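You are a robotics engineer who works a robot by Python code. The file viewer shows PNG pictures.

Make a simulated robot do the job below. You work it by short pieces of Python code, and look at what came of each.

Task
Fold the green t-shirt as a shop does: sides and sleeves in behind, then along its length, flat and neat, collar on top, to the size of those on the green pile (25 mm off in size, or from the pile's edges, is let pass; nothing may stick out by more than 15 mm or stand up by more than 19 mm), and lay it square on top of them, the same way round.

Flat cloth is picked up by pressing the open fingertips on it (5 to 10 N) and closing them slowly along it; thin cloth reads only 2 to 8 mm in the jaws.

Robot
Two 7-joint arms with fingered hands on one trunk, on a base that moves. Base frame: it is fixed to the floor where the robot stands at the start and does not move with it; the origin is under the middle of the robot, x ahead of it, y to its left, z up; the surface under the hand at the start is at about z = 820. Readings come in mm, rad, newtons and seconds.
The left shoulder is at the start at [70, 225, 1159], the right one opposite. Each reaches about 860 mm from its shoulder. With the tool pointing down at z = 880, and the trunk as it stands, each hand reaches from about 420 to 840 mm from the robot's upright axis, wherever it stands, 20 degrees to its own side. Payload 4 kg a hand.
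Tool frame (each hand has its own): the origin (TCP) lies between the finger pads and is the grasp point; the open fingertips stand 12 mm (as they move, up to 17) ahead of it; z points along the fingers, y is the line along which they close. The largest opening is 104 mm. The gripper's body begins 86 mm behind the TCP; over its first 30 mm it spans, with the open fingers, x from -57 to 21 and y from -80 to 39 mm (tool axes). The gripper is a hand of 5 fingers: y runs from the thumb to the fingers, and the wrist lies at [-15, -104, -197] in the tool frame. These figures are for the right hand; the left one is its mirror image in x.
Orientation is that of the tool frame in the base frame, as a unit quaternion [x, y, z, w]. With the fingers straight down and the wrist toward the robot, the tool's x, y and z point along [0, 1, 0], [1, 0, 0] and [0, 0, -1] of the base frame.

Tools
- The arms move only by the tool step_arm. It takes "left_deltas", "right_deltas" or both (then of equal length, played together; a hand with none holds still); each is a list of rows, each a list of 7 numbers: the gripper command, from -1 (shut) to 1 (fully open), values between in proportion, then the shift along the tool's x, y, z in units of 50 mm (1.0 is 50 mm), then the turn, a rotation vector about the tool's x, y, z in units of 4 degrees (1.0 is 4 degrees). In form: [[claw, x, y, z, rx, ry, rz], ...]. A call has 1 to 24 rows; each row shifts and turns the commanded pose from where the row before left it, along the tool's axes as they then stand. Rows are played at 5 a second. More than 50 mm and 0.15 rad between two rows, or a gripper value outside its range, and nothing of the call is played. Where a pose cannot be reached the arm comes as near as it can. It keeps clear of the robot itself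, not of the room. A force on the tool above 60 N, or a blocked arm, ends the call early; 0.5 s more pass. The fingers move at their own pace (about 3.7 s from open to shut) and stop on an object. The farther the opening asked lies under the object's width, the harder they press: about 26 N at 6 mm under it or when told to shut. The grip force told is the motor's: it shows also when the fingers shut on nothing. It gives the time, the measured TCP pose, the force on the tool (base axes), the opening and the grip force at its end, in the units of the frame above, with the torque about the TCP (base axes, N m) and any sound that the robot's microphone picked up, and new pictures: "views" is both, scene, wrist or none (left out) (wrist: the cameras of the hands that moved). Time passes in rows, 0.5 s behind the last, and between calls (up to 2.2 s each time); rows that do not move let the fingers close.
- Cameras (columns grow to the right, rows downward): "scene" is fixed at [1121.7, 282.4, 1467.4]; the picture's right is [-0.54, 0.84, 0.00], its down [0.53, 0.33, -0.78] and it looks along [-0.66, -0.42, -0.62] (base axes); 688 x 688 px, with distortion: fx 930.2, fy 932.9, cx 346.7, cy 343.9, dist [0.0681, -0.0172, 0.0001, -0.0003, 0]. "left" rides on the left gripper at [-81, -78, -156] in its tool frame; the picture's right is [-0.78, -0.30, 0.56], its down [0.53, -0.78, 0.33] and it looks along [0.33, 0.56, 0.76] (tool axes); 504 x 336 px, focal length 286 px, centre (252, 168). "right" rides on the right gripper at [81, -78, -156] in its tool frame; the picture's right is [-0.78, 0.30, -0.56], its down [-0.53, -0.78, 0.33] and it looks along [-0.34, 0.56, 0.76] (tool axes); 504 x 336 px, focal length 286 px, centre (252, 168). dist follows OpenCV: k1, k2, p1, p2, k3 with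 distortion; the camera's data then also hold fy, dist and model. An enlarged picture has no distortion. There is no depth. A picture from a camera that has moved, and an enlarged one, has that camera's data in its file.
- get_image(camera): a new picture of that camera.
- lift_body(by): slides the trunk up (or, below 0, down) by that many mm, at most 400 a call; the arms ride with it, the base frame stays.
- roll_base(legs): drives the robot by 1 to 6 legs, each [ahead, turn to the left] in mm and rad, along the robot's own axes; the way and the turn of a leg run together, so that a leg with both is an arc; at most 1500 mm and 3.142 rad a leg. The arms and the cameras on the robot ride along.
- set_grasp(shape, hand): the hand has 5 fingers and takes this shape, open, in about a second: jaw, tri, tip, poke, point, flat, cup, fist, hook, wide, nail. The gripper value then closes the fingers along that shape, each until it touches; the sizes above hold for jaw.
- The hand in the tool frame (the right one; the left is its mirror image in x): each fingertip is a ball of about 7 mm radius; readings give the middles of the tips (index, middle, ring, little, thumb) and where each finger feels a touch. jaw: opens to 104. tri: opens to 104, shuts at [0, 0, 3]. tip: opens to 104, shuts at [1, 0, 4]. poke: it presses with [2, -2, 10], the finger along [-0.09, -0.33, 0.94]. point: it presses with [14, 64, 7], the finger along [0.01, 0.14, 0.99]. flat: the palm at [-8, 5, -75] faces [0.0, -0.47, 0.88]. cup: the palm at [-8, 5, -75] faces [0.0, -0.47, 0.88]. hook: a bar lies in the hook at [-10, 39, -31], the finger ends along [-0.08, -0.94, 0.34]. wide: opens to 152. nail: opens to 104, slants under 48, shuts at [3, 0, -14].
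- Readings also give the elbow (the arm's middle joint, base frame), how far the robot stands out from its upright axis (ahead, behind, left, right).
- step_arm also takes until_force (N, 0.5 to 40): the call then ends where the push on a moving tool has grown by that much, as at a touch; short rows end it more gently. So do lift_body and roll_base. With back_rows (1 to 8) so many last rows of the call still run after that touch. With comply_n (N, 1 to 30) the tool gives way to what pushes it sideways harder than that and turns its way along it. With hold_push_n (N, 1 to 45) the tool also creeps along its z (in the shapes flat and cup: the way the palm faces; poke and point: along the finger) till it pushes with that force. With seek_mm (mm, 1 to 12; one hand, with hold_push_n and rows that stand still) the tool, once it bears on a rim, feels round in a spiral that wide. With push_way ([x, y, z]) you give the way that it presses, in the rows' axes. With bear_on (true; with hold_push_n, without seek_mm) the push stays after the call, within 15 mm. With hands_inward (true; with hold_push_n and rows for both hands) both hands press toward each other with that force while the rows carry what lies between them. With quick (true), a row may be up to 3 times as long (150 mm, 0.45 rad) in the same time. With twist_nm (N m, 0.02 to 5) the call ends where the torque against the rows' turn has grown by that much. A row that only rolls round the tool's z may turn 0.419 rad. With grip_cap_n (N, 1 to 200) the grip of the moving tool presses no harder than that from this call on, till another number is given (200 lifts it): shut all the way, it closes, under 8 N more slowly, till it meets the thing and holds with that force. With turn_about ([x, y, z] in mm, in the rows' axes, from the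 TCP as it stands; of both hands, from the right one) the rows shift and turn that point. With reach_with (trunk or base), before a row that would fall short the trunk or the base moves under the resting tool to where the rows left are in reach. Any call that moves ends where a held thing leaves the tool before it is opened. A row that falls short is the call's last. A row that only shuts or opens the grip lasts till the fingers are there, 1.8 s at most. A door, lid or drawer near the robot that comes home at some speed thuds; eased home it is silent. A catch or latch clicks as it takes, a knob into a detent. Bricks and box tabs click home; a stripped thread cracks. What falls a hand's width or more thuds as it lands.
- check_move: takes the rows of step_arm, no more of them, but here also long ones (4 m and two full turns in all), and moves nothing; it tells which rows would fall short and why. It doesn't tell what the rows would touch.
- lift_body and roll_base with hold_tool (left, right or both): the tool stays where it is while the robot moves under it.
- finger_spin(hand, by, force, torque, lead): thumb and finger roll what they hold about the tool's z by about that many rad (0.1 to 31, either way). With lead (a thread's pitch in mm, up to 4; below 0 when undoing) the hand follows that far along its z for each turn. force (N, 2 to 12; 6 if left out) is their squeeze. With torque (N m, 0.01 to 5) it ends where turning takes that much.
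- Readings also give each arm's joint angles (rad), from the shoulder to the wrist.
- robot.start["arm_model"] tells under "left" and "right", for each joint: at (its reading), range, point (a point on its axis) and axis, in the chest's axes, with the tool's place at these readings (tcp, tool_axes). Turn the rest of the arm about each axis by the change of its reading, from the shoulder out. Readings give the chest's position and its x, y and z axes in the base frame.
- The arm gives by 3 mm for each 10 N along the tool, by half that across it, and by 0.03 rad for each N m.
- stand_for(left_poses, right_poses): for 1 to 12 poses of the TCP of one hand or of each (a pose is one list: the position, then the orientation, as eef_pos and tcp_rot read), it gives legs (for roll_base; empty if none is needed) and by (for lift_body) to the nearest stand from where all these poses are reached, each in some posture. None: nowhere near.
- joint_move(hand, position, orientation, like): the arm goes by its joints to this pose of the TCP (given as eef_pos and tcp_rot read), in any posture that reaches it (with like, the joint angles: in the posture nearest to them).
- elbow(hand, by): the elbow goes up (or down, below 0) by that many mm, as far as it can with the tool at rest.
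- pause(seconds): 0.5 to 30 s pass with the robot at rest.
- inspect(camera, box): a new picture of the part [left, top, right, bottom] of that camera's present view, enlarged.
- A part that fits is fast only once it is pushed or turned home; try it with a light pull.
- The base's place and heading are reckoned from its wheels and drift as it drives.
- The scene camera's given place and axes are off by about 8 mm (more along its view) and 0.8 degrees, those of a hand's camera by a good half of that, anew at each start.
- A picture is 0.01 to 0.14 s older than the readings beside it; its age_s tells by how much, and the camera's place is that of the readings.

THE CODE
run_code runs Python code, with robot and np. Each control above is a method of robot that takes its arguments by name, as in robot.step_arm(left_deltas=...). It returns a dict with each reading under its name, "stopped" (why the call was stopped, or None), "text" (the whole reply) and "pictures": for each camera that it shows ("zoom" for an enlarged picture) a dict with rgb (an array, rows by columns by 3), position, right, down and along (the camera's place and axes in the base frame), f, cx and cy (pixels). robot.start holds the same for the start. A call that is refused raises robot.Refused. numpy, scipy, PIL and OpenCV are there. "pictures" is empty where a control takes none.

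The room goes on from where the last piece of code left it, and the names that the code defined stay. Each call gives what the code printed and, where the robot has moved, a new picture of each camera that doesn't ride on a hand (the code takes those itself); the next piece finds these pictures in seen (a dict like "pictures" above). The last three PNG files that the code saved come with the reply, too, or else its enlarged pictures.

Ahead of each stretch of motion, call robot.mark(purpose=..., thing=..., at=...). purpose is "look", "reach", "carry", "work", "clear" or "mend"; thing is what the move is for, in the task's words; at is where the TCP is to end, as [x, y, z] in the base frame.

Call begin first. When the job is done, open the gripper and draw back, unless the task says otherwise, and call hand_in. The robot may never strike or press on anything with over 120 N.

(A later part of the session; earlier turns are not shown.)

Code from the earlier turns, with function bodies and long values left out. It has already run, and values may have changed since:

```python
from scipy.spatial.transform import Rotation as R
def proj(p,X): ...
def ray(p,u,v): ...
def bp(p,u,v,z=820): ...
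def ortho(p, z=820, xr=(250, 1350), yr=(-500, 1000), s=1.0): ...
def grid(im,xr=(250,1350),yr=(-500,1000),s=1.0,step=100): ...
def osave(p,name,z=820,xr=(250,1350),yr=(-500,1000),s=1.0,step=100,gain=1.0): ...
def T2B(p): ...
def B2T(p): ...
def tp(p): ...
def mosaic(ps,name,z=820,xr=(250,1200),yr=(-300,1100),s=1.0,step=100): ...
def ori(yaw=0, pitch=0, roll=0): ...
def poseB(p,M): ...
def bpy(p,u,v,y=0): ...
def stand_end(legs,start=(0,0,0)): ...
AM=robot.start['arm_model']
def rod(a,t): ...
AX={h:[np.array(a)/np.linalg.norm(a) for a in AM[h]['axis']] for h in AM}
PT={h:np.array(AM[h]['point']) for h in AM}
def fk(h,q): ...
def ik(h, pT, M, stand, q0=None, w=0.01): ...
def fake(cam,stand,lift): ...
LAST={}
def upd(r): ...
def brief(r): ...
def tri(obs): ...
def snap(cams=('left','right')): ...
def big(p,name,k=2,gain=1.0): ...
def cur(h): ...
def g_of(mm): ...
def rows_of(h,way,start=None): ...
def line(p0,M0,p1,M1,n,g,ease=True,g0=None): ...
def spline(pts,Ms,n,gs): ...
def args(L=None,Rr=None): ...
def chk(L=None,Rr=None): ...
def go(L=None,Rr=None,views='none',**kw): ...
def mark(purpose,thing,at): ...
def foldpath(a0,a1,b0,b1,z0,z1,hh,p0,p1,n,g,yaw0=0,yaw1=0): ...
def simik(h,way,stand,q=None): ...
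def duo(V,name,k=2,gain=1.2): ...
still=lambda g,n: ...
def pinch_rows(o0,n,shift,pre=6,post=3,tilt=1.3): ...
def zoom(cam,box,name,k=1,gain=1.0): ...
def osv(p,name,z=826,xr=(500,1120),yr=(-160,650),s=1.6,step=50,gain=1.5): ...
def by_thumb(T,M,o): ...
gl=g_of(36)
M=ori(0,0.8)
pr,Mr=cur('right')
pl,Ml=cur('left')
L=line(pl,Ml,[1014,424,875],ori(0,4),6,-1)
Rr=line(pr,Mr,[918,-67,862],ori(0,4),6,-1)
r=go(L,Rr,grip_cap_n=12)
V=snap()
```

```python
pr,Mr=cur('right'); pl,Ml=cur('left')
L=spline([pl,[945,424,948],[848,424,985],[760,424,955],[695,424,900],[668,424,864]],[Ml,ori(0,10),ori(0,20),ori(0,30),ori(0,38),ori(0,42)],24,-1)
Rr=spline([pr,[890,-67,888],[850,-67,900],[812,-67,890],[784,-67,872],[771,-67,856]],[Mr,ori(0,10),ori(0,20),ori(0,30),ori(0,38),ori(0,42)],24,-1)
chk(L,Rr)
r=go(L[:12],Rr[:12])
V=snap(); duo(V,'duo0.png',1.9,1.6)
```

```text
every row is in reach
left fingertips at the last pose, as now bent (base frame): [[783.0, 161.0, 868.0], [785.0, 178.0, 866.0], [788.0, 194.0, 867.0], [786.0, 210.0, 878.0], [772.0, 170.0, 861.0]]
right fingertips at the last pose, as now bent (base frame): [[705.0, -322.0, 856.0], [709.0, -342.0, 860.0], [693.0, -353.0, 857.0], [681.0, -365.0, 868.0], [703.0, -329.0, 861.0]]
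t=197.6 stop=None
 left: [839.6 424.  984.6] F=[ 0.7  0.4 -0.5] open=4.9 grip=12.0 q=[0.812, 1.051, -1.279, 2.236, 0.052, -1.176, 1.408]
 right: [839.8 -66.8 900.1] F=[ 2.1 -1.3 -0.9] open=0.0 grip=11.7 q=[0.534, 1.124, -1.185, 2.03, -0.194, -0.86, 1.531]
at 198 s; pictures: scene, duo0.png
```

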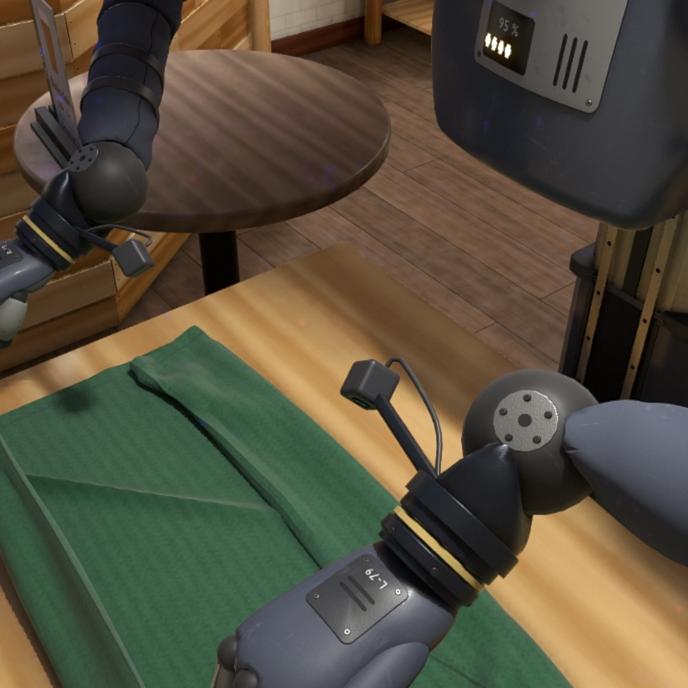

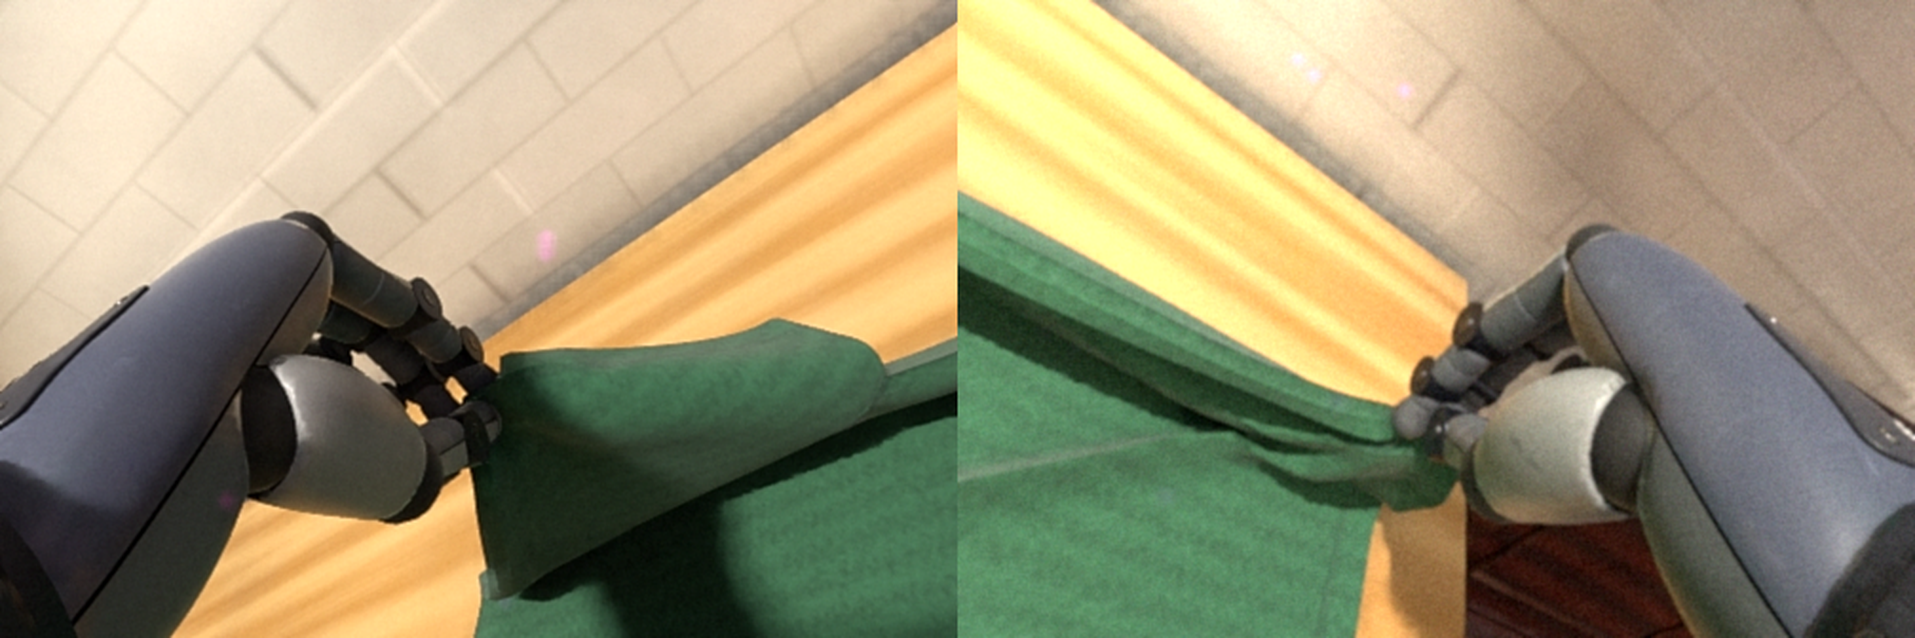

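```python
r=go(L[12:],Rr[12:])
V=snap(('left','right','scene')); duo(V,'duo0.png',1.9,1.6)
osv(V['scene'],'ms.png',826,(500,950),(-160,500)); osv(V['left'],'ml.png',828,(550,950),(150,620),2.5)
```

```text
t=201.0 stop=None
 left: [667.9 424.4 863.6] F=[-1.8  0.1 -0.1] open=4.7 grip=11.5 q=[0.215, 1.018, -1.604, 2.115, -1.223, -1.414, 2.018]
 right: [771.3 -66.8 855.1] F=[ 1.6 -1.7  0.2] open=0.0 grip=11.9 q=[0.134, 1.068, -1.183, 1.932, -1.134, -1.018, 2.119]
at 201 s; pictures: scene, duo0.png, ms.png, ml.png
```

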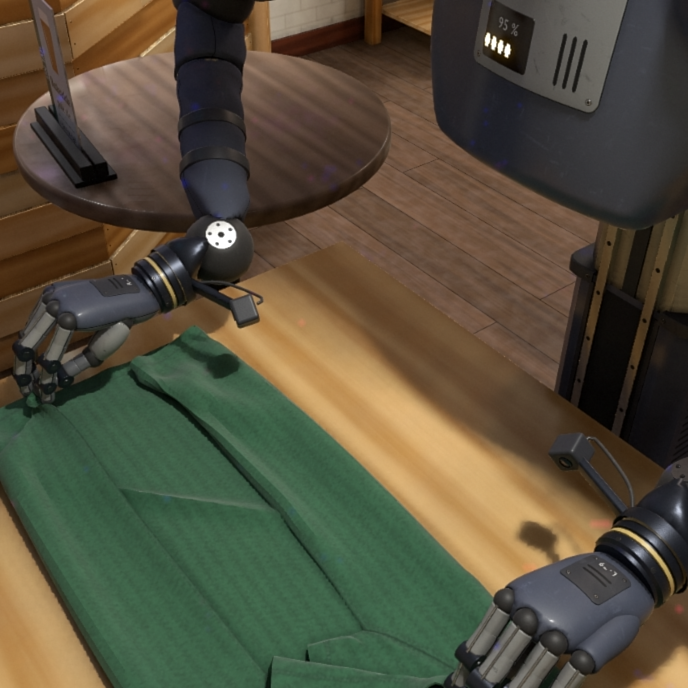

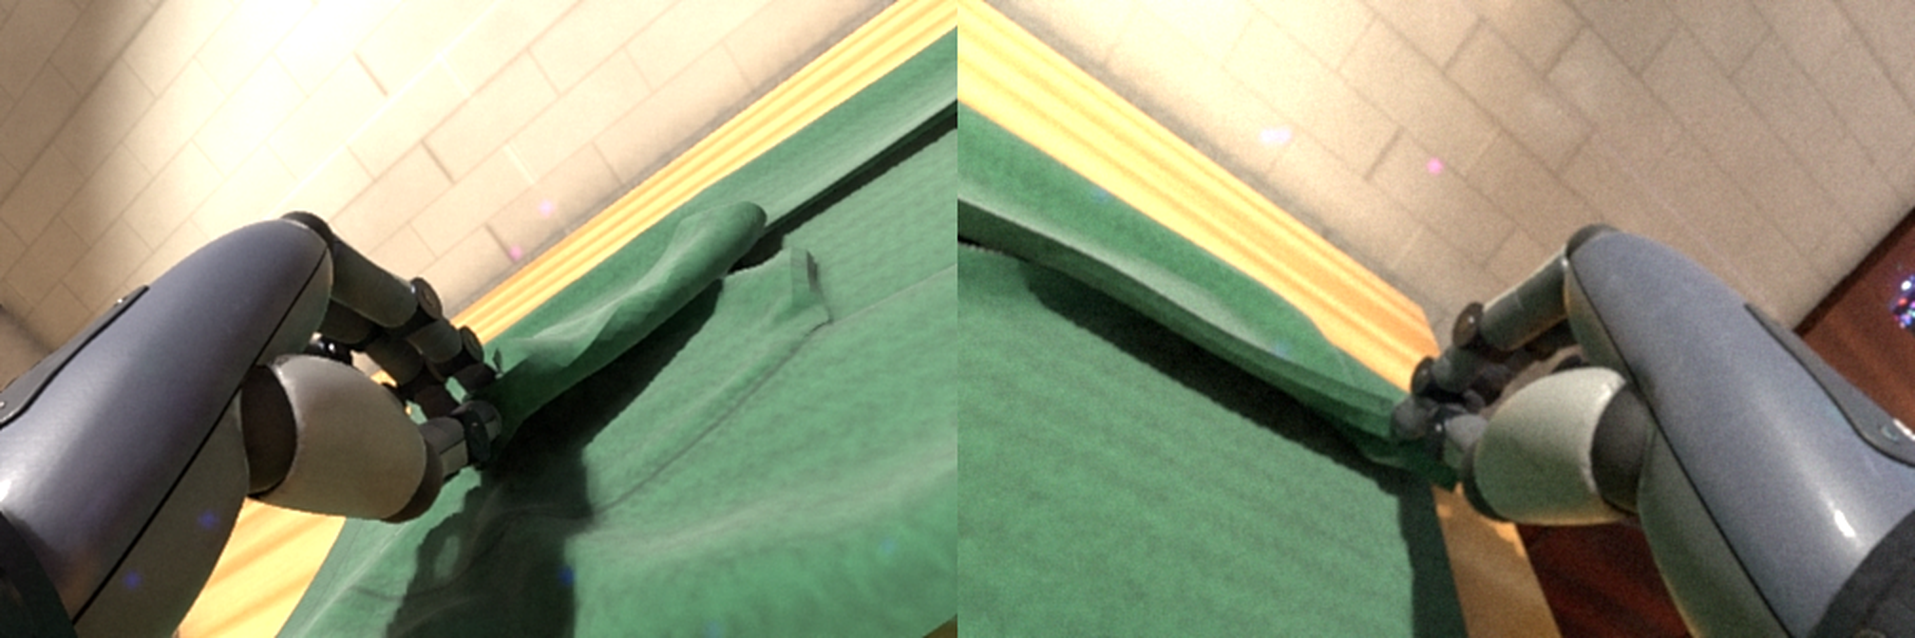

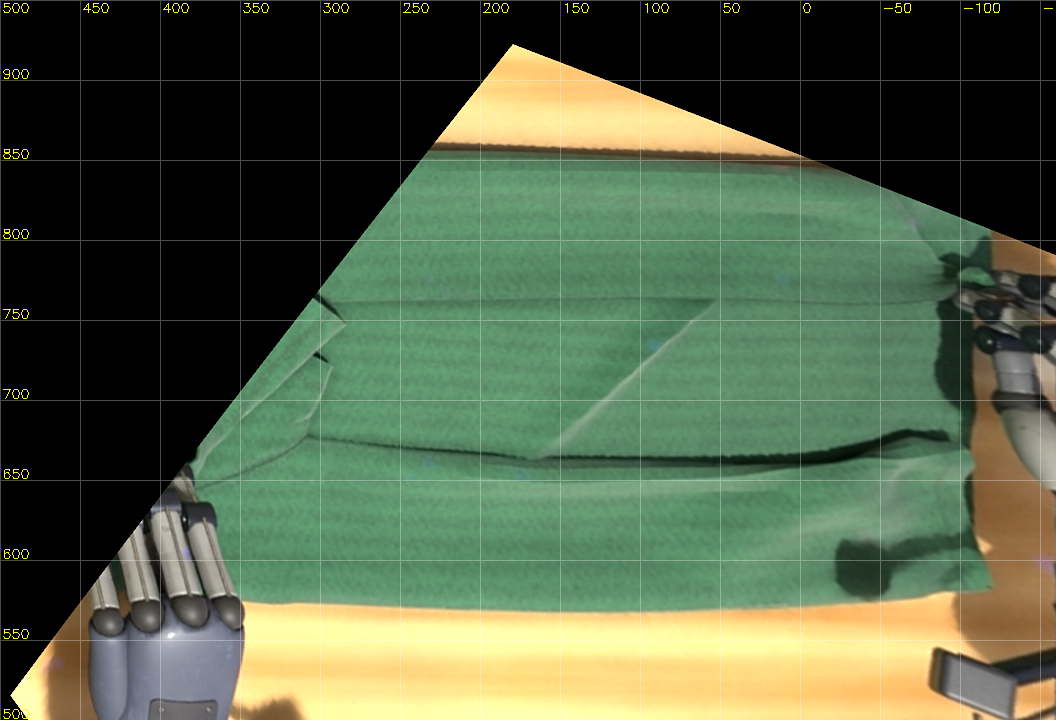

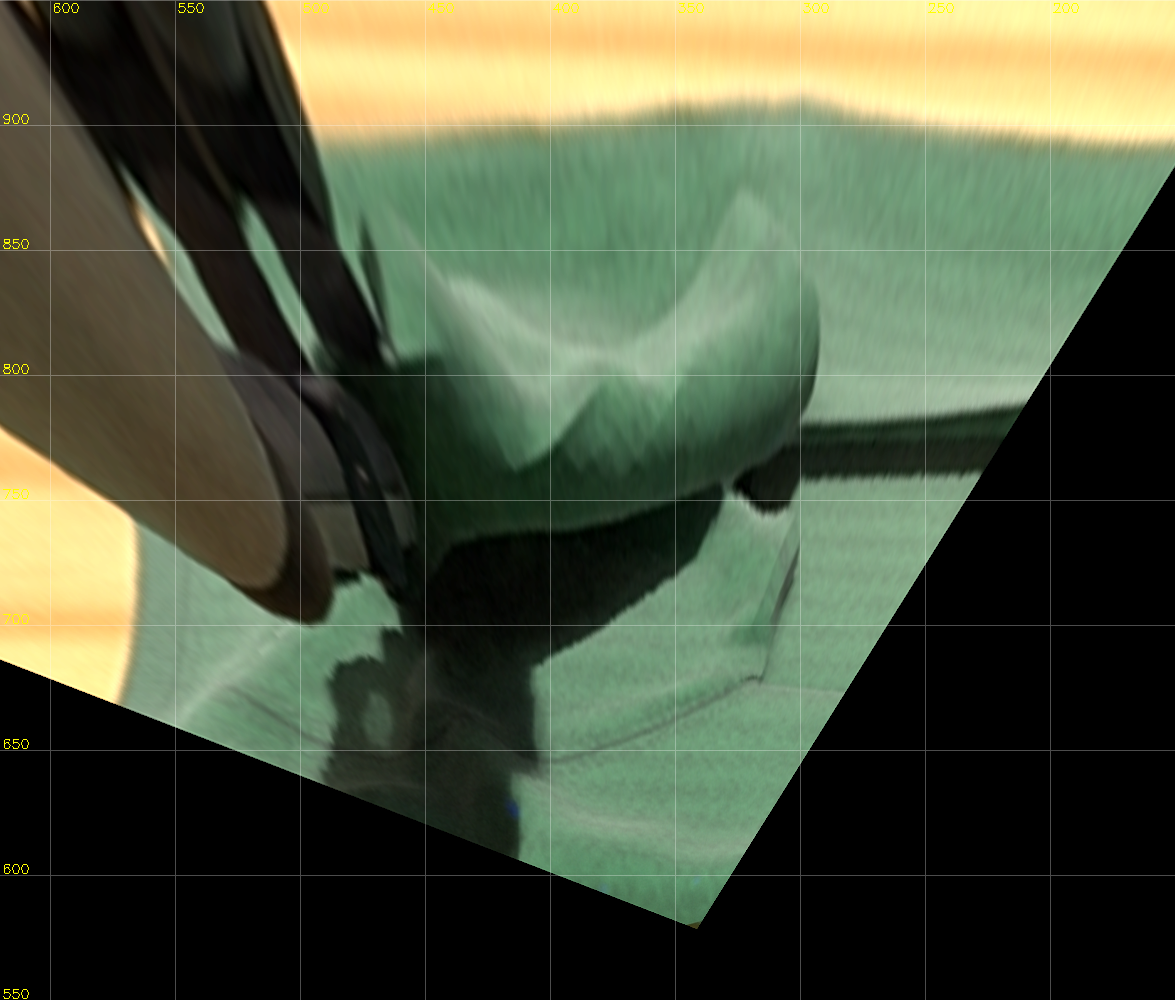

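```python
pr,Mr=cur('right'); pl,Ml=cur('left')
L=line(pl,Ml,[651,424,861],Ml,4,-1); Rr=line(pr,Mr,[768,-67,854],Mr,4,-1)
r=go(L,Rr)
V=snap(('scene',)); osv(V['scene'],'ms0.png',826,(500,950),(-160,500))
mark('clear','far side of the green t-shirt',[600,430,930])
pr,Mr=cur('right'); pl,Ml=cur('left'); g=g_of(30)
L=line(pl,Ml,pl+[-6,0,3],ori(0,34),8,g,g0=g_of(10)); Rr=line(pr,Mr,pr+[-6,0,4],ori(0,34),8,g,g0=g_of(10))
r=go(L,Rr); print(r['left_fingertips'],r['right_fingertips'])
V=snap(('left','right')); duo(V,'duo0.png',1.9,1.6)
```

```text
t=202.3 stop=None
 left: [651.2 424.8 860.7] F=[ 0.9  2.  -0.2] open=4.7 grip=11.9 q=[0.178, 1.019, -1.618, 2.117, -1.262, -1.44, 2.026]
 right: [768.4 -67.  854.4] F=[ 3.  -0.3  0.4] open=0.0 grip=12.1 q=[0.129, 1.07, -1.183, 1.936, -1.14, -1.023, 2.122]
t=205.0 stop=None
 left: [645.8 424.4 863.8] F=[ 0.1  0.7 -0.1] open=30.2 grip=0.0 q=[0.195, 1.063, -1.597, 2.222, -1.101, -1.393, 1.941]
 right: [762.4 -66.9 858.9] F=[ 3.4 -1.5  0. ] open=29.9 grip=0.0 q=[0.161, 1.129, -1.169, 2.037, -0.904, -0.965, 1.976]
[[-6.3, 20.6, 4.1], [10.7, 22.3, 3.5], [27.4, 22.0, -0.9], [43.1, 24.4, -13.3], [-0.2, -21.9, 2.8]] [[6.4, 22.2, 4.1], [-10.9, 21.9, 3.8], [-26.7, 21.5, 0.2], [-43.0, 24.7, -12.1], [0.3, -22.9, 2.4]]
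at 205 s; pictures: scene, ms0.png, duo0.png
```

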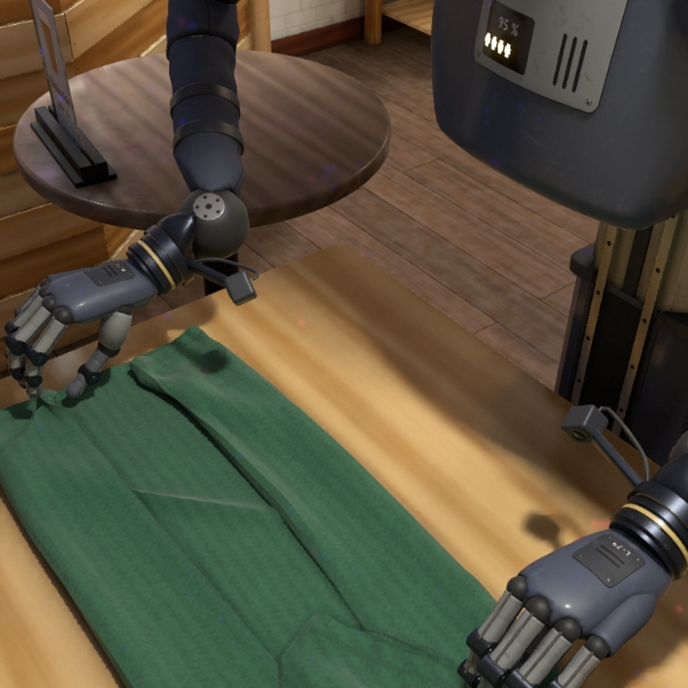

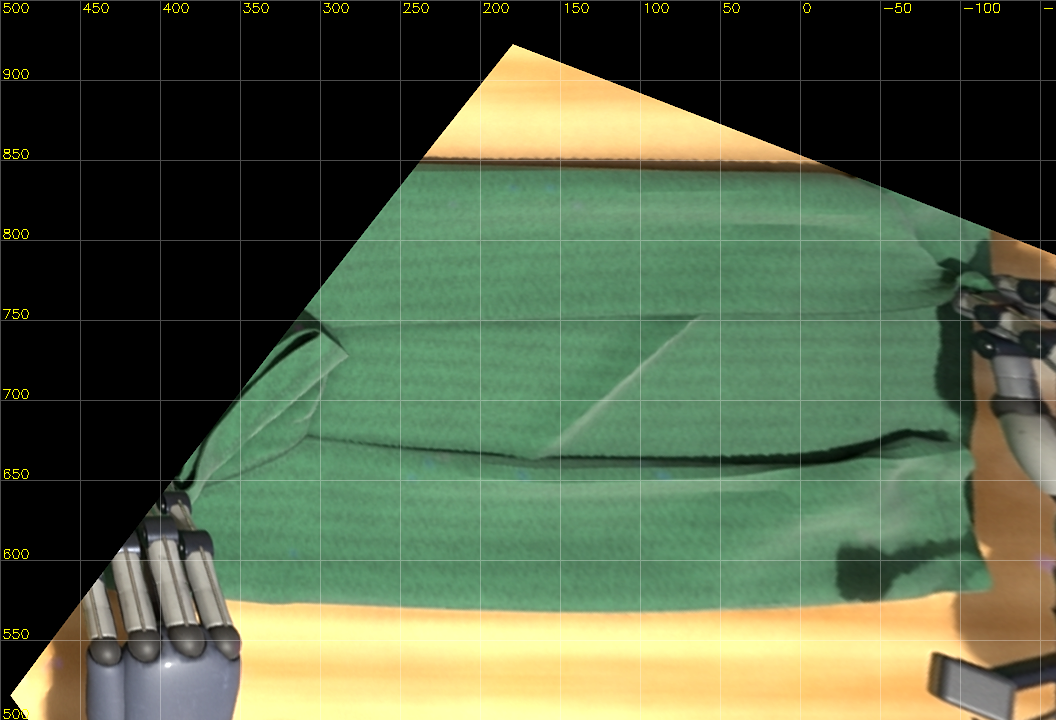

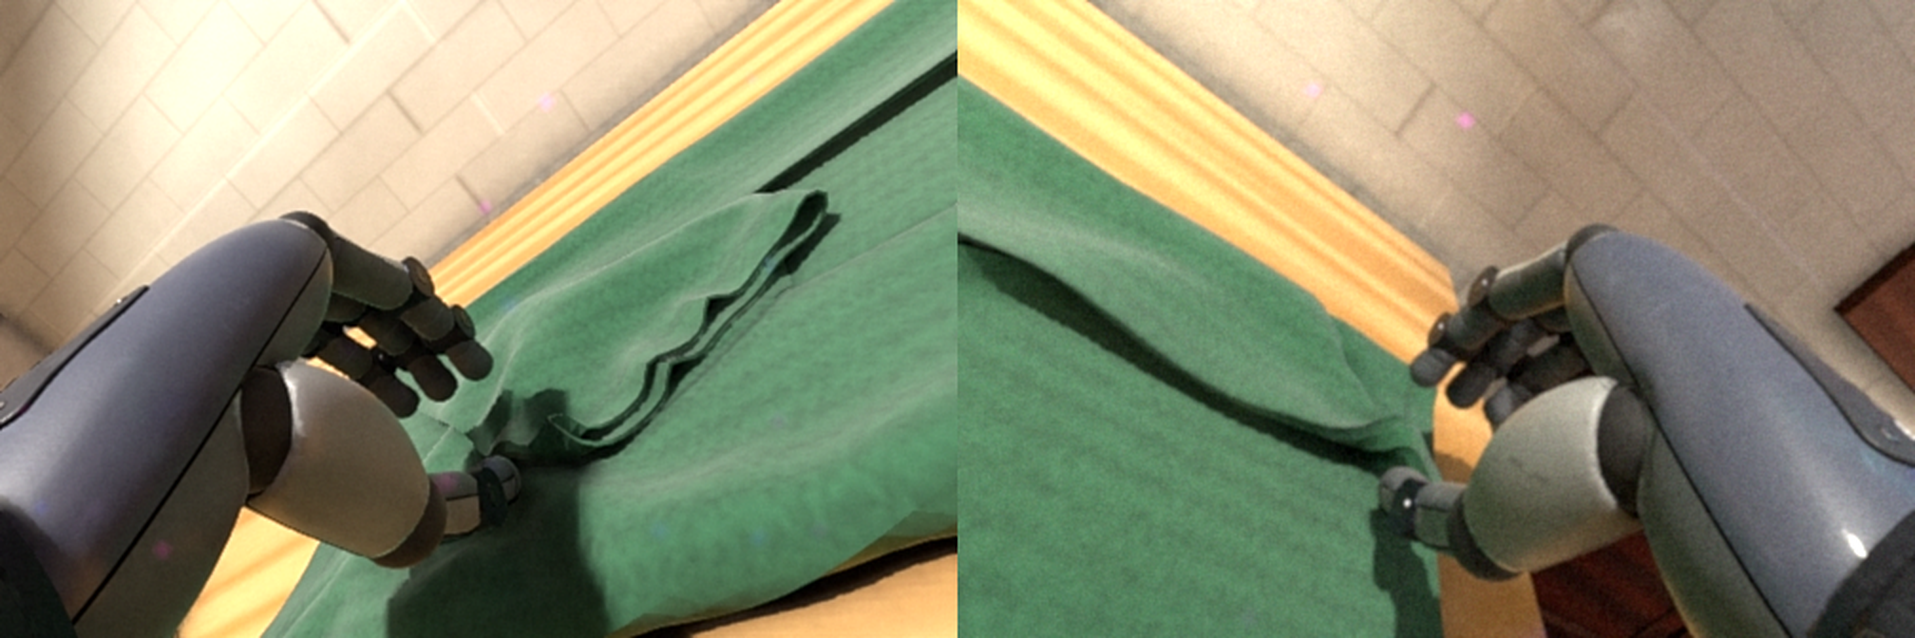

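```python
import time
mark('clear','far side of the green t-shirt',[700,470,1010])
pr,Mr=cur('right'); pl,Ml=cur('left')
L=spline([pl,pl+[-10,0,25],[665,455,945],[740,480,1010]],[Ml,Ml,ori(0,12),ori(0,-18)],16,g)
Rr=spline([pr,pr+[-10,0,25],[745,-70,940],[745,-80,1000]],[Mr,Mr,ori(0,12),ori(0,-18)],16,g)
chk(L,Rr)
r=go(L,Rr)
V=snap(('left','right','scene')); VS=V
osv(V['scene'],'ms.png',828,(500,950),(-160,650)); osv(V['left'],'ml.png',828,(500,950),(150,680),2.2); osv(V['right'],'mr.png',828,(500,950),(-180,350),2.2)
```

```text
left hand would fall short: row 6, 7, 8, 9, 10, 11, 12, 13, 14, 15, 16 (row 6: joint 4 at its end (1 is at the shoulder); short by 14.0 mm and 0.07 rad; another posture of the arm reaches the last pose; with reach_with the robot looks for a place from which the rows are in reach)
left fingertips at the last pose, as now bent (base frame): [[875.0, 187.0, 999.0], [882.0, 202.0, 999.0], [888.0, 217.0, 1003.0], [900.0, 230.0, 1015.0], [839.0, 206.0, 1014.0]]
right fingertips at the last pose, as now bent (base frame): [[693.0, -331.0, 989.0], [688.0, -347.0, 989.0], [683.0, -363.0, 993.0], [684.0, -380.0, 1004.0], [652.0, -322.0, 1004.0]]
t=206.6 stop=None
 left: [646.2 437.2 919.7] F=[-1.  -1.6 -0.4] open=30.3 grip=0.1 q=[0.283, 1.241, -1.506, 2.512, -0.724, -1.33, 1.759]
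 right: [745.6 -68.8 925.4] F=[ 1.6 -0.9 -1.5] open=30.0 grip=0.1 q=[0.321, 1.321, -1.101, 2.335, -0.234, -0.979, 1.588]
at 207 s; pictures: scene, ms.png, ml.png, mr.png
```

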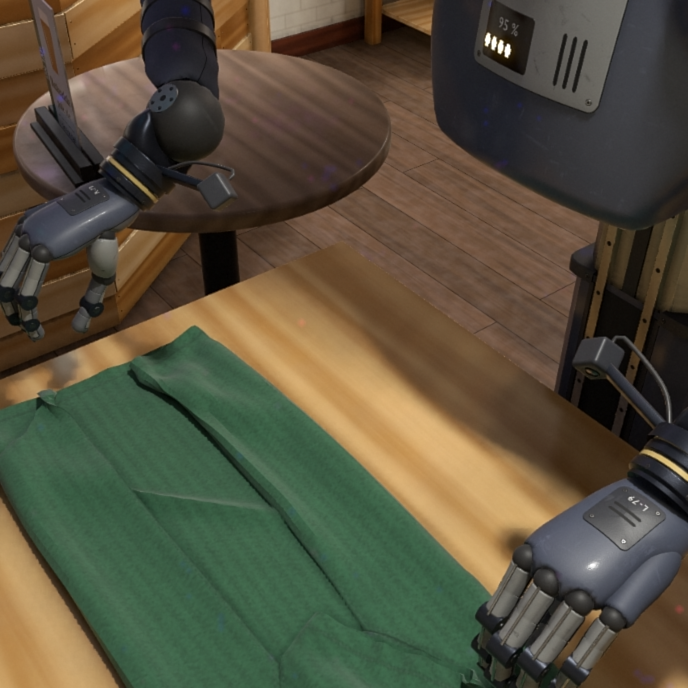

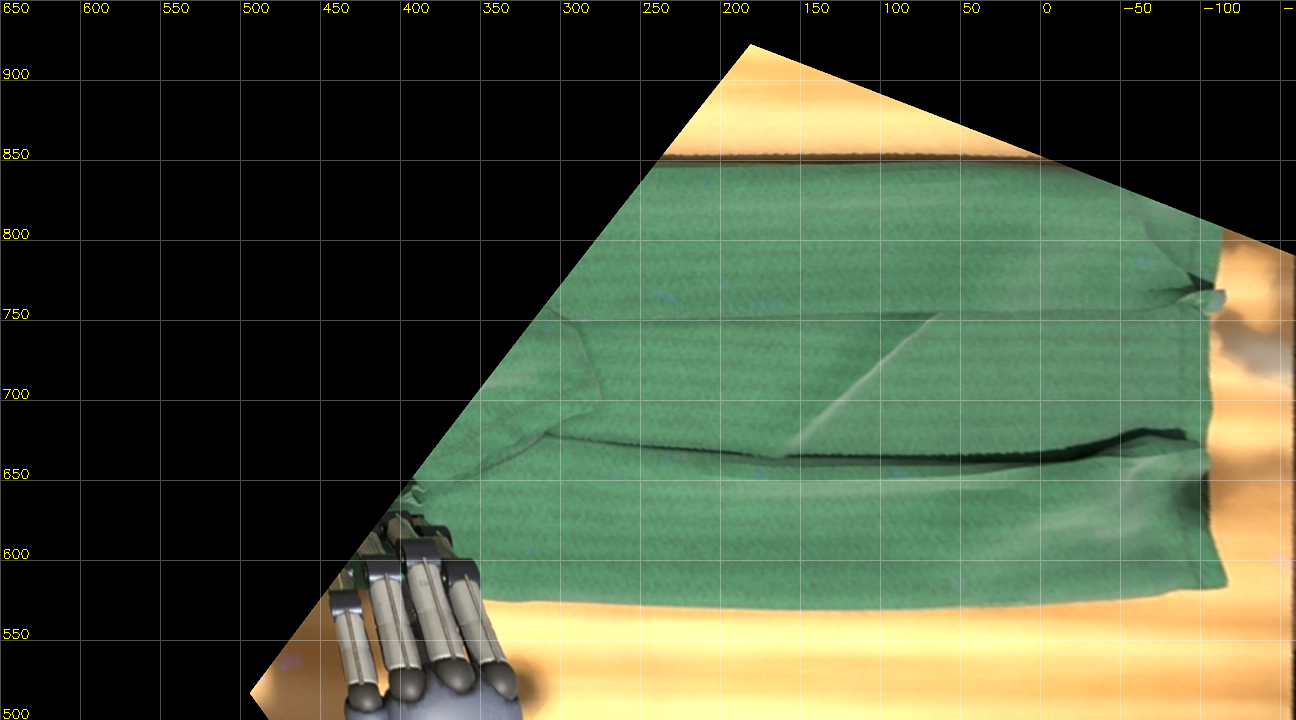

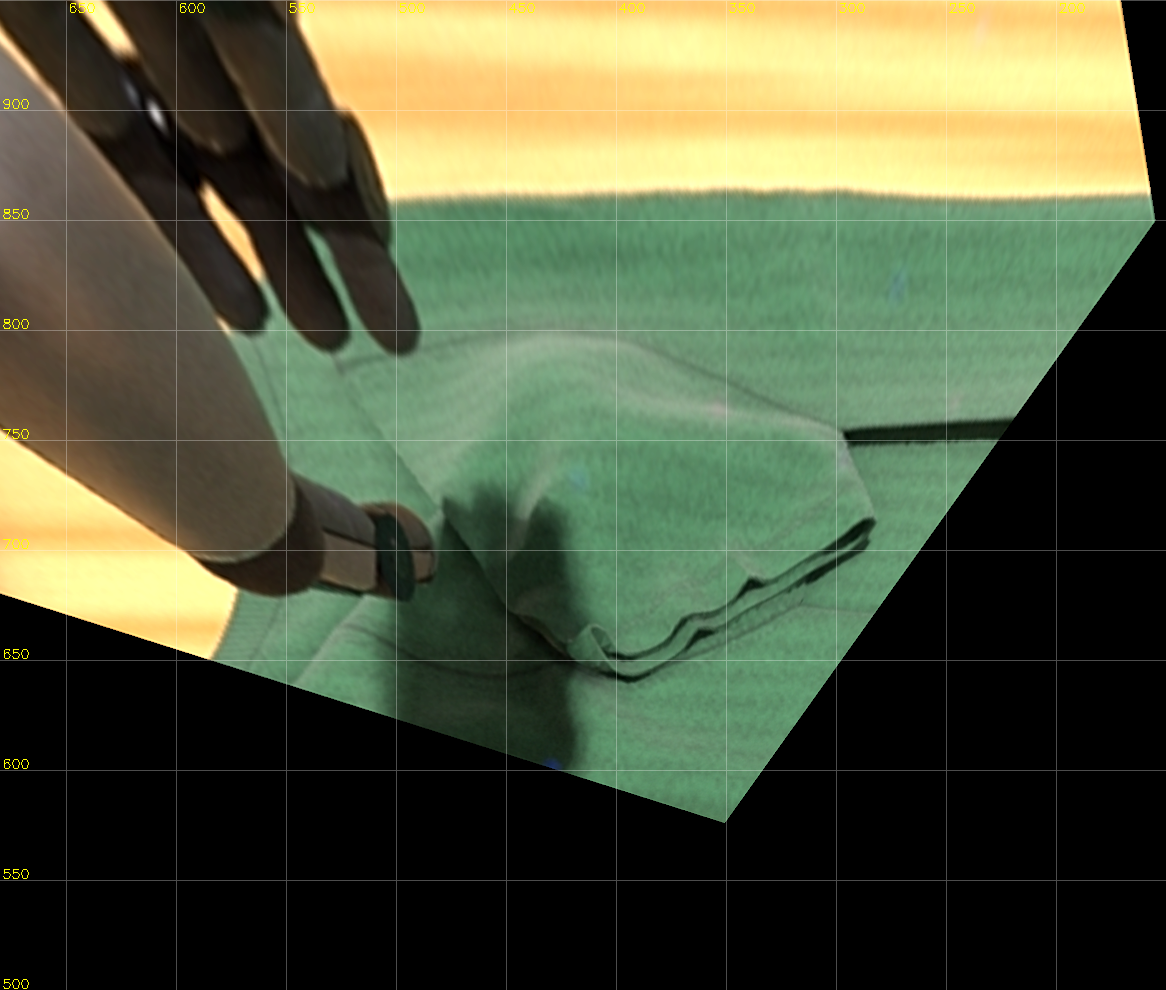

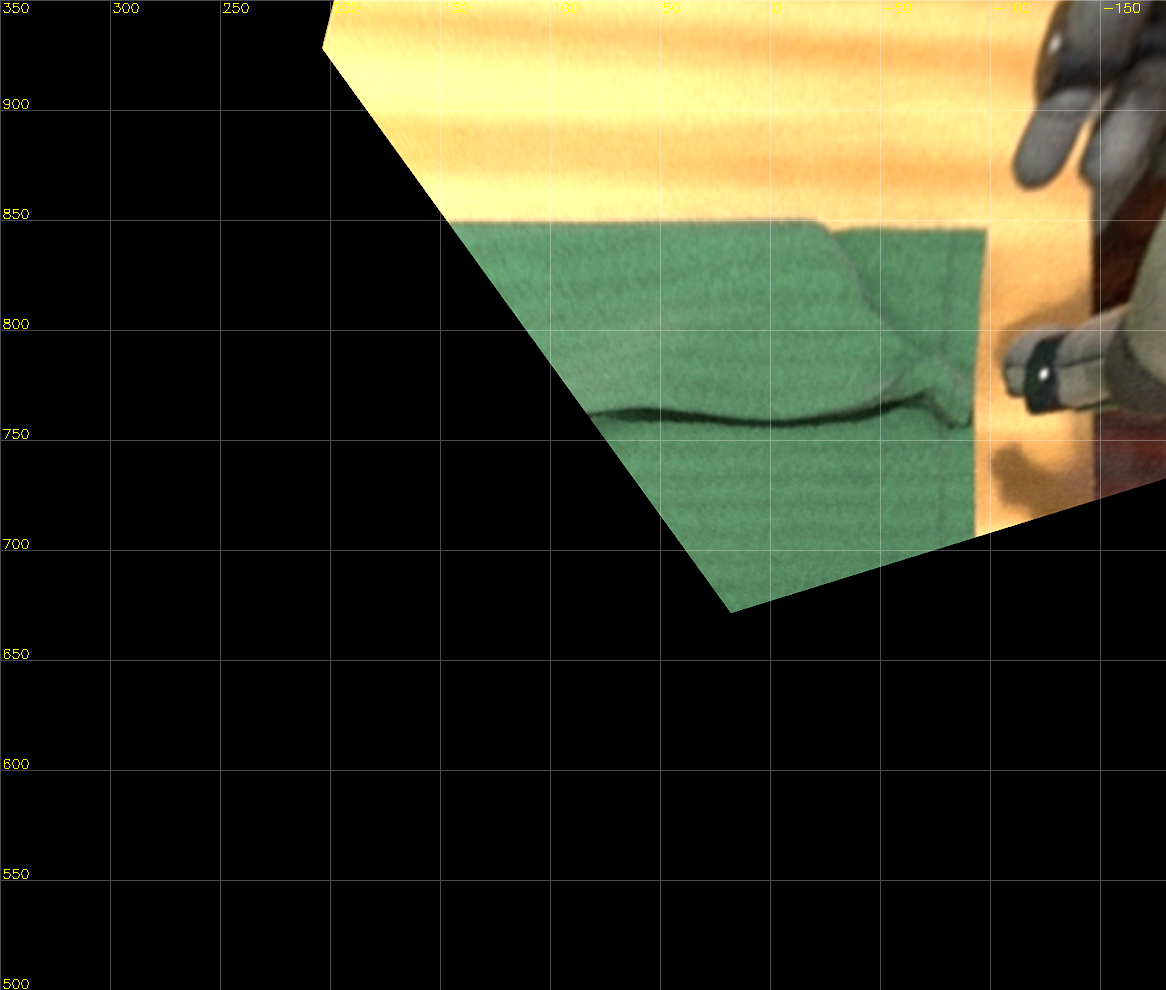

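```python
def tiltb(M,deg):   # turn about the table's a axis; deg>0: fingers point toward -b
    return R.from_euler('x',-deg,degrees=True).as_matrix()@M
print(np.round(tiltb(ori(-90),30)[:,2],2))
keys=[(-75,835,0),(60,1000,8),(240,1100,15),(420,1010,25),(555,868,35)]
def poses(a,yaw,ks=keys): return [poseB([a,b,z],tiltb(ori(yaw),t)) for b,z,t in ks]
cur_st=lambda: (LAST['robot x, y, heading'][0],LAST['robot x, y, heading'][1],LAST['robot x, y, heading'][2])
for name,aL,aR in [('L far',825,597),('L near',597,825)]:
  for yl in [-90,90]:
    for yr in [-90,90]:
        r=robot.stand_for(left_poses=poses(aL,yl),right_poses=poses(aR,yr))
        print(name,yl,yr,r.get('legs'),r.get('by'),stand_end(r['legs'],cur_st()) if r.get('legs') is not None else None)
```

```text
[ 0.   -0.5  -0.87]
L far -90 -90 None None None
L far -90 90 None None None
L far 90 -90 None None None
L far 90 90 None None None
L near -90 -90 None None None
L near -90 90 None None None
L near 90 -90 None None None
L near 90 90 None None None
at 207 s; pictures: scene
```

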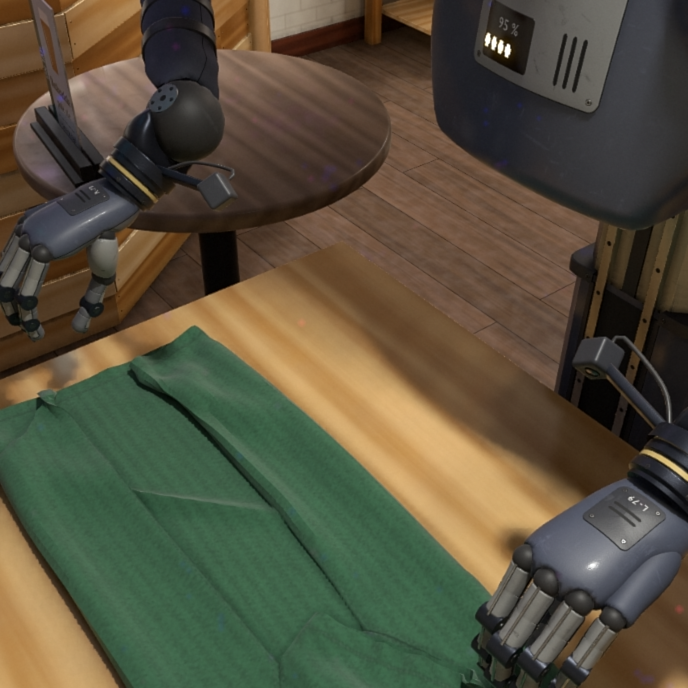

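```python
def rodv(a,t):
    a=np.asarray(a); K=np.array([[0,-a[2],a[1]],[a[2],0,-a[0]],[-a[1],a[0],0]])
    return np.eye(3)+np.sin(t)[:,None,None]*K+(1-np.cos(t))[:,None,None]*(K@K)
def ang(a,u,v):  # angle about a from u to v (rows)
    u=u-(u@a)[...,None]*a; v=v-(v@a)[...,None]*a
    return np.arctan2(np.cross(u,v)@a,(u*v).sum(-1))
def dec3(Rs,a1,a2,a3):
    v=Rs@a3; c=v@a1
    A=a3@a1; B=np.cross(a2,a3)@a1; ph=np.arctan2(B,A); d=np.arccos(np.clip(c/np.hypot(A,B),-1,1)); out=[]
    for s in (1,-1):
        t2=ph+s*d; R2=rodv(a2,t2); t1=ang(a1,R2@a3,v); R1=rodv(a1,t1)
        R3=np.transpose(R1@R2,(0,2,1))@Rs; t3=ang(a3,np.broadcast_to(a2,(len(Rs),3)),R3@a2)
        out.append(np.stack([t1,t2,t3],1))
    return out
wrap=lambda x:(x+np.pi)%(2*np.pi)-np.pi
SW=np.radians(np.arange(0,360,6))
def aik(h,p,M):  # chest frame -> arrays q(n,7), elbow(n,3), wrist
    m=AM[h]; S,E0,W0=PT[h][1],PT[h][3],PT[h][5]; M0=np.array(m['tool_axes']).T; at=np.array(m['at']); ax=AX[h]
    Rt=M@M0.T; W=p+Rt@(W0-np.array(m['tcp'])); l1,l2=np.linalg.norm(E0-S),np.linalg.norm(W0-E0); d=np.linalg.norm(W-S)
    if d>l1+l2-6 or d<200: return None
    b0=np.arccos((E0-S)@(W0-E0)/l1/l2); b=np.arccos((d*d-l1*l1-l2*l2)/(2*l1*l2)); t4=b-b0
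    R4=rod(ax[3],t4); W1=E0+R4@(W0-E0); u0=(W1-S)/np.linalg.norm(W1-S); u=(W-S)/d
    k=np.cross(u0,u); Ra=rod(k/np.linalg.norm(k),np.arccos(np.clip(u0@u,-1,1)))
    Ru=rodv(u,SW)@Ra; E=S+Ru@(E0-S); Rw=np.transpose(Ru@R4,(0,2,1))@Rt
    lo,hi=np.array(m['range']).T; Q=[];EE=[]
    for s in dec3(Ru,*ax[:3]):
        for w in dec3(Rw,*ax[4:]):
            q=wrap(np.c_[s,np.full(len(SW),t4),w]+at); ok=((q>lo+.08)&(q<hi-.08)).all(1)
            Q.append(q[ok]);EE.append(E[ok])
    Q=np.vstack(Q);EE=np.vstack(EE)
    return (Q,EE,W) if len(Q) else None
def boxd(P_,lo,hi): return np.linalg.norm(np.maximum(np.maximum(lo-P_,P_-hi),0),axis=-1)
def spheres(h,E,W,p,M):
    S=PT[h][1]; sx=-1 if h=='left' else 1
    t=np.array([.45,.72,1])[None,:,None]; up=S+(E[:,None]-S)*t
    t=np.array([.25,.5,.75,1])[None,:,None]; fo=E[:,None]+(W-E[:,None])*t
    hd=p+(M@np.array([[-15*sx,-65,-145],[-15*sx,-10,-85],[-15*sx,10,-35],[81*sx,-78,-156],[40*sx,-80,-160]]).T).T
    return np.concatenate([up,fo,np.broadcast_to(hd,(len(E),5,3))],1)
RAD=np.array([50,50,52,48,46,44,45,40,48,42,26,15.])
WALL=1110
def arm(h,pT,M,st):
    Rz=R.from_euler('z',st[2],degrees=True).as_matrix(); o=np.array([st[0],st[1],st[3]],float)
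    p=Rz.T@(np.asarray(pT,float)-o); Mc=Rz.T@M; s=aik(h,p,Mc)
    if s is None: return None
    Q,E,W=s; X=spheres(h,E,W,p,Mc)
    c=(boxd(X,np.array([-100,-115,-215]),np.array([80,115,150]))-30-RAD).min(1)
    XT=X@Rz.T+o
    c=np.minimum(c,(WALL-XT[...,1]-RAD).min(1)); c=np.minimum(c,(XT[:,:7,2]-RAD[:7]-850).min(1))
    ok=c>0
    return (Q[ok],XT[ok],c[ok]) if ok.any() else None
def pair(pL,ML,pR,MR,st,ret=False):
    a=arm('left',pL,ML,st)
    if a is None: return -1
    b=arm('right',pR,MR,st)
    if b is None: return -2
    ia=np.arange(len(a[0]))[::max(1,len(a[0])//10)]; ib=np.arange(len(b[0]))[::max(1,len(b[0])//10)]
    D=np.linalg.norm(a[1][ia][:,None,:,None]-b[1][ib][None,:,None,:],axis=-1)-RAD[:,None]-RAD[None,:]
    D=np.minimum(np.minimum(D.min((2,3)),a[2][ia][:,None]),b[2][ib][None,:])
    i,j=np.unravel_index(D.argmax(),D.shape)
    return (D.max(),a[0][ia[i]],b[0][ib[j]],a[1][ia[i]][2],b[1][ib[j]][2]) if ret else D.max()
st=(323,212,0,1284); pl,Ml=cur('left'); pr,Mr=cur('right')
print(pair(pr+[0,500,0],Mr,pr,Mr,st,True))
import itertools
t0=time.time()
for name,aL,aR in [('L far',825,597),('L near',597,825)]:
  for yl,yr in [(-90,-90),(-90,90),(90,90)]:
    print(name,yl,yr)
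    for b,z,t in keys:
        ok=[]
        for st in itertools.product([120,220,320],[50,200,350,500,650],[-50,-25,0,25,50],[1150,1280,1420]):
            if pair([aL,b,z],tiltb(ori(yl),t),[aR,b,z],tiltb(ori(yr),t),st)>15: ok.append(st)
        print('  ',b,len(ok),sorted({s[:3] for s in ok})[:22])
print(time.time()-t0)
```

```text
(np.float64(141.77816315713068), array([ 0.07,  1.02, -0.8 ,  2.36, -0.21, -1.14,  1.28]), array([-0.21,  1.14, -0.47,  2.33, -0.15, -0.93,  1.28]), array([ 420.05,  710.37, 1100.2 ]), array([ 379.5 , -309.64, 1138.65]))
L far -90 -90
   -75 0 []
   60 0 []
   240 0 []
   420 0 []
   555 0 []
L far -90 90
   -75 28 [(120, 50, -25), (220, 50, -50), (220, 50, -25), (220, 50, 0), (220, 200, -50), (220, 200, -25), (220, 350, -50), (320, 50, -50), (320, 50, -25), (320, 50, 0), (320, 200, -50), (320, 200, -25), (320, 350, -50), (320, 350, -25)]
   60 57 [(120, 50, -25), (120, 200, -25), (220, 50, -25), (220, 50, 0), (220, 200, -50), (220, 200, -25), (220, 200, 0), (220, 350, -50), (220, 350, -25), (220, 500, -50), (320, 50, -50), (320, 50, -25), (320, 50, 0), (320, 50, 25), (320, 200, -50), (320, 200, -25), (320, 200, 0), (320, 350, -50), (320, 350, -25), (320, 350, 0), (320, 500, -50), (320, 500, -25)]
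   240 66 [(120, 200, -25), (120, 350, -25), (120, 500, -25), (220, 50, 0), (220, 200, -25), (220, 200, 0), (220, 350, -50), (220, 350, -25), (220, 350, 0), (220, 500, -50), (220, 500, -25), (220, 650, -50), (220, 650, -25), (320, 50, 0), (320, 50, 25), (320, 200, -25), (320, 200, 0), (320, 200, 25), (320, 350, -50), (320, 350, -25), (320, 350, 0), (320, 500, -50)]
   420 49 [(120, 500, -25), (120, 650, -25), (220, 350, 0), (220, 500, -25), (220, 500, 0), (220, 650, -50), (220, 650, -25), (220, 650, 0), (320, 200, 25), (320, 350, -25), (320, 350, 0), (320, 350, 25), (320, 500, -50), (320, 500, -25), (320, 500, 0), (320, 650, -50), (320, 650, -25), (320, 650, 0)]
   555 20 [(120, 650, -25), (220, 500, 0), (220, 650, -25), (220, 650, 0), (320, 350, 25), (320, 500, -25), (320, 500, 0), (320, 500, 25), (320, 650, -50), (320, 650, -25), (320, 650, 0)]
L far 90 90
   -75 11 [(220, 50, -50), (220, 50, -25), (220, 200, -50), (320, 50, -50), (320, 50, -25), (320, 200, -50)]
   60 35 [(120, 50, -25), (220, 50, -25), (220, 50, 0), (220, 200, -50), (220, 200, -25), (220, 350, -50), (320, 50, -50), (320, 50, -25), (320, 50, 0), (320, 200, -50), (320, 200, -25), (320, 350, -50)]
   240 47 [(120, 200, -25), (120, 350, -25), (220, 50, 0), (220, 200, -25), (220, 200, 0), (220, 350, -50), (220, 350, -25), (220, 500, -50), (320, 50, 0), (320, 50, 25), (320, 200, -25), (320, 200, 0), (320, 350, -50), (320, 350, -25), (320, 350, 0), (320, 500, -50), (320, 500, -25), (320, 650, -50)]
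   420 44 [(120, 500, -25), (220, 350, 0), (220, 500, -25), (220, 500, 0), (220, 650, -50), (220, 650, -25), (320, 200, 25), (320, 350, -25), (320, 350, 0), (320, 350, 25), (320, 500, -50), (320, 500, -25), (320, 500, 0), (320, 650, -50), (320, 650, -25)]
   555 28 [(120, 650, -25), (220, 500, 0), (220, 650, -25), (220, 650, 0), (320, 350, 25), (320, 500, -25), (320, 500, 0), (320, 500, 25), (320, 650, -50), (320, 650, -25), (320, 650, 0)]
L near -90 -90
   -75 19 [(220, 50, 0), (220, 50, 25), (220, 200, 0), (320, 50, -25), (320, 50, 0), (320, 50, 25), (320, 200, -25), (320, 200, 0), (320, 350, -25)]
   60 35 [(120, 50, 25), (220, 50, 25), (220, 200, 0), (220, 200, 25), (220, 350, 0), (320, 50, 0), (320, 50, 25), (320, 50, 50), (320, 200, 0), (320, 200, 25), (320, 350, -25), (320, 350, 0), (320, 500, -25)]
   240 33 [(120, 350, 25), (220, 50, 50), (220, 200, 25), (220, 200, 50), (220, 350, 0), (220, 350, 25), (220, 500, 0), (320, 50, 50), (320, 200, 25), (320, 200, 50), (320, 350, 0), (320, 350, 25), (320, 500, -25), (320, 500, 0), (320, 650, -25)]
   420 22 [(120, 500, 25), (220, 350, 50), (220, 500, 25), (220, 650, 0), (320, 350, 25), (320, 350, 50), (320, 500, 0), (320, 500, 25), (320, 500, 50), (320, 650, 0), (320, 650, 25)]
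   555 8 [(220, 500, 50), (220, 650, 25), (320, 500, 50), (320, 650, 25), (320, 650, 50)]
L near -90 90
   -75 18 [(220, 50, 0), (220, 50, 25), (220, 200, 0), (320, 50, -25), (320, 50, 0), (320, 50, 25), (320, 200, -25), (320, 200, 0)]
   60 39 [(120, 50, 25), (220, 50, 0), (220, 50, 25), (220, 200, 0), (220, 200, 25), (220, 350, 0), (320, 50, 0), (320, 50, 25), (320, 50, 50), (320, 200, -25), (320, 200, 0), (320, 200, 25), (320, 350, -25), (320, 350, 0), (320, 500, -25)]
   240 59 [(120, 200, 25), (120, 350, 25), (220, 50, 25), (220, 50, 50), (220, 200, 0), (220, 200, 25), (220, 200, 50), (220, 350, 0), (220, 350, 25), (220, 500, 0), (320, 50, 0), (320, 50, 25), (320, 50, 50), (320, 200, 0), (320, 200, 25), (320, 200, 50), (320, 350, 0), (320, 350, 25), (320, 500, -25), (320, 500, 0), (320, 650, -25)]
   420 64 [(120, 350, 25), (120, 500, 25), (220, 50, 50), (220, 200, 25), (220, 200, 50), (220, 350, 0), (220, 350, 25), (220, 350, 50), (220, 500, 0), (220, 500, 25), (220, 650, 0), (320, 50, 50), (320, 200, 25), (320, 200, 50), (320, 350, 0), (320, 350, 25), (320, 350, 50), (320, 500, -25), (320, 500, 0), (320, 500, 25), (320, 500, 50), (320, 650, -25)]
   555 39 [(120, 500, 25), (120, 650, 25), (220, 350, 25), (220, 350, 50), (220, 500, 0), (220, 500, 25), (220, 500, 50), (220, 650, 0), (220, 650, 25), (320, 200, 50), (320, 350, 25), (320, 350, 50), (320, 500, 0), (320, 500, 25), (320, 500, 50), (320, 650, -25), (320, 650, 0), (320, 650, 25), (320, 650, 50)]
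L near 90 90
   -75 0 []
   60 0 []
   240 0 []
   420 0 []
   555 0 []
6.416035413742065
at 207 s; pictures: none, as the robot has not moved
```

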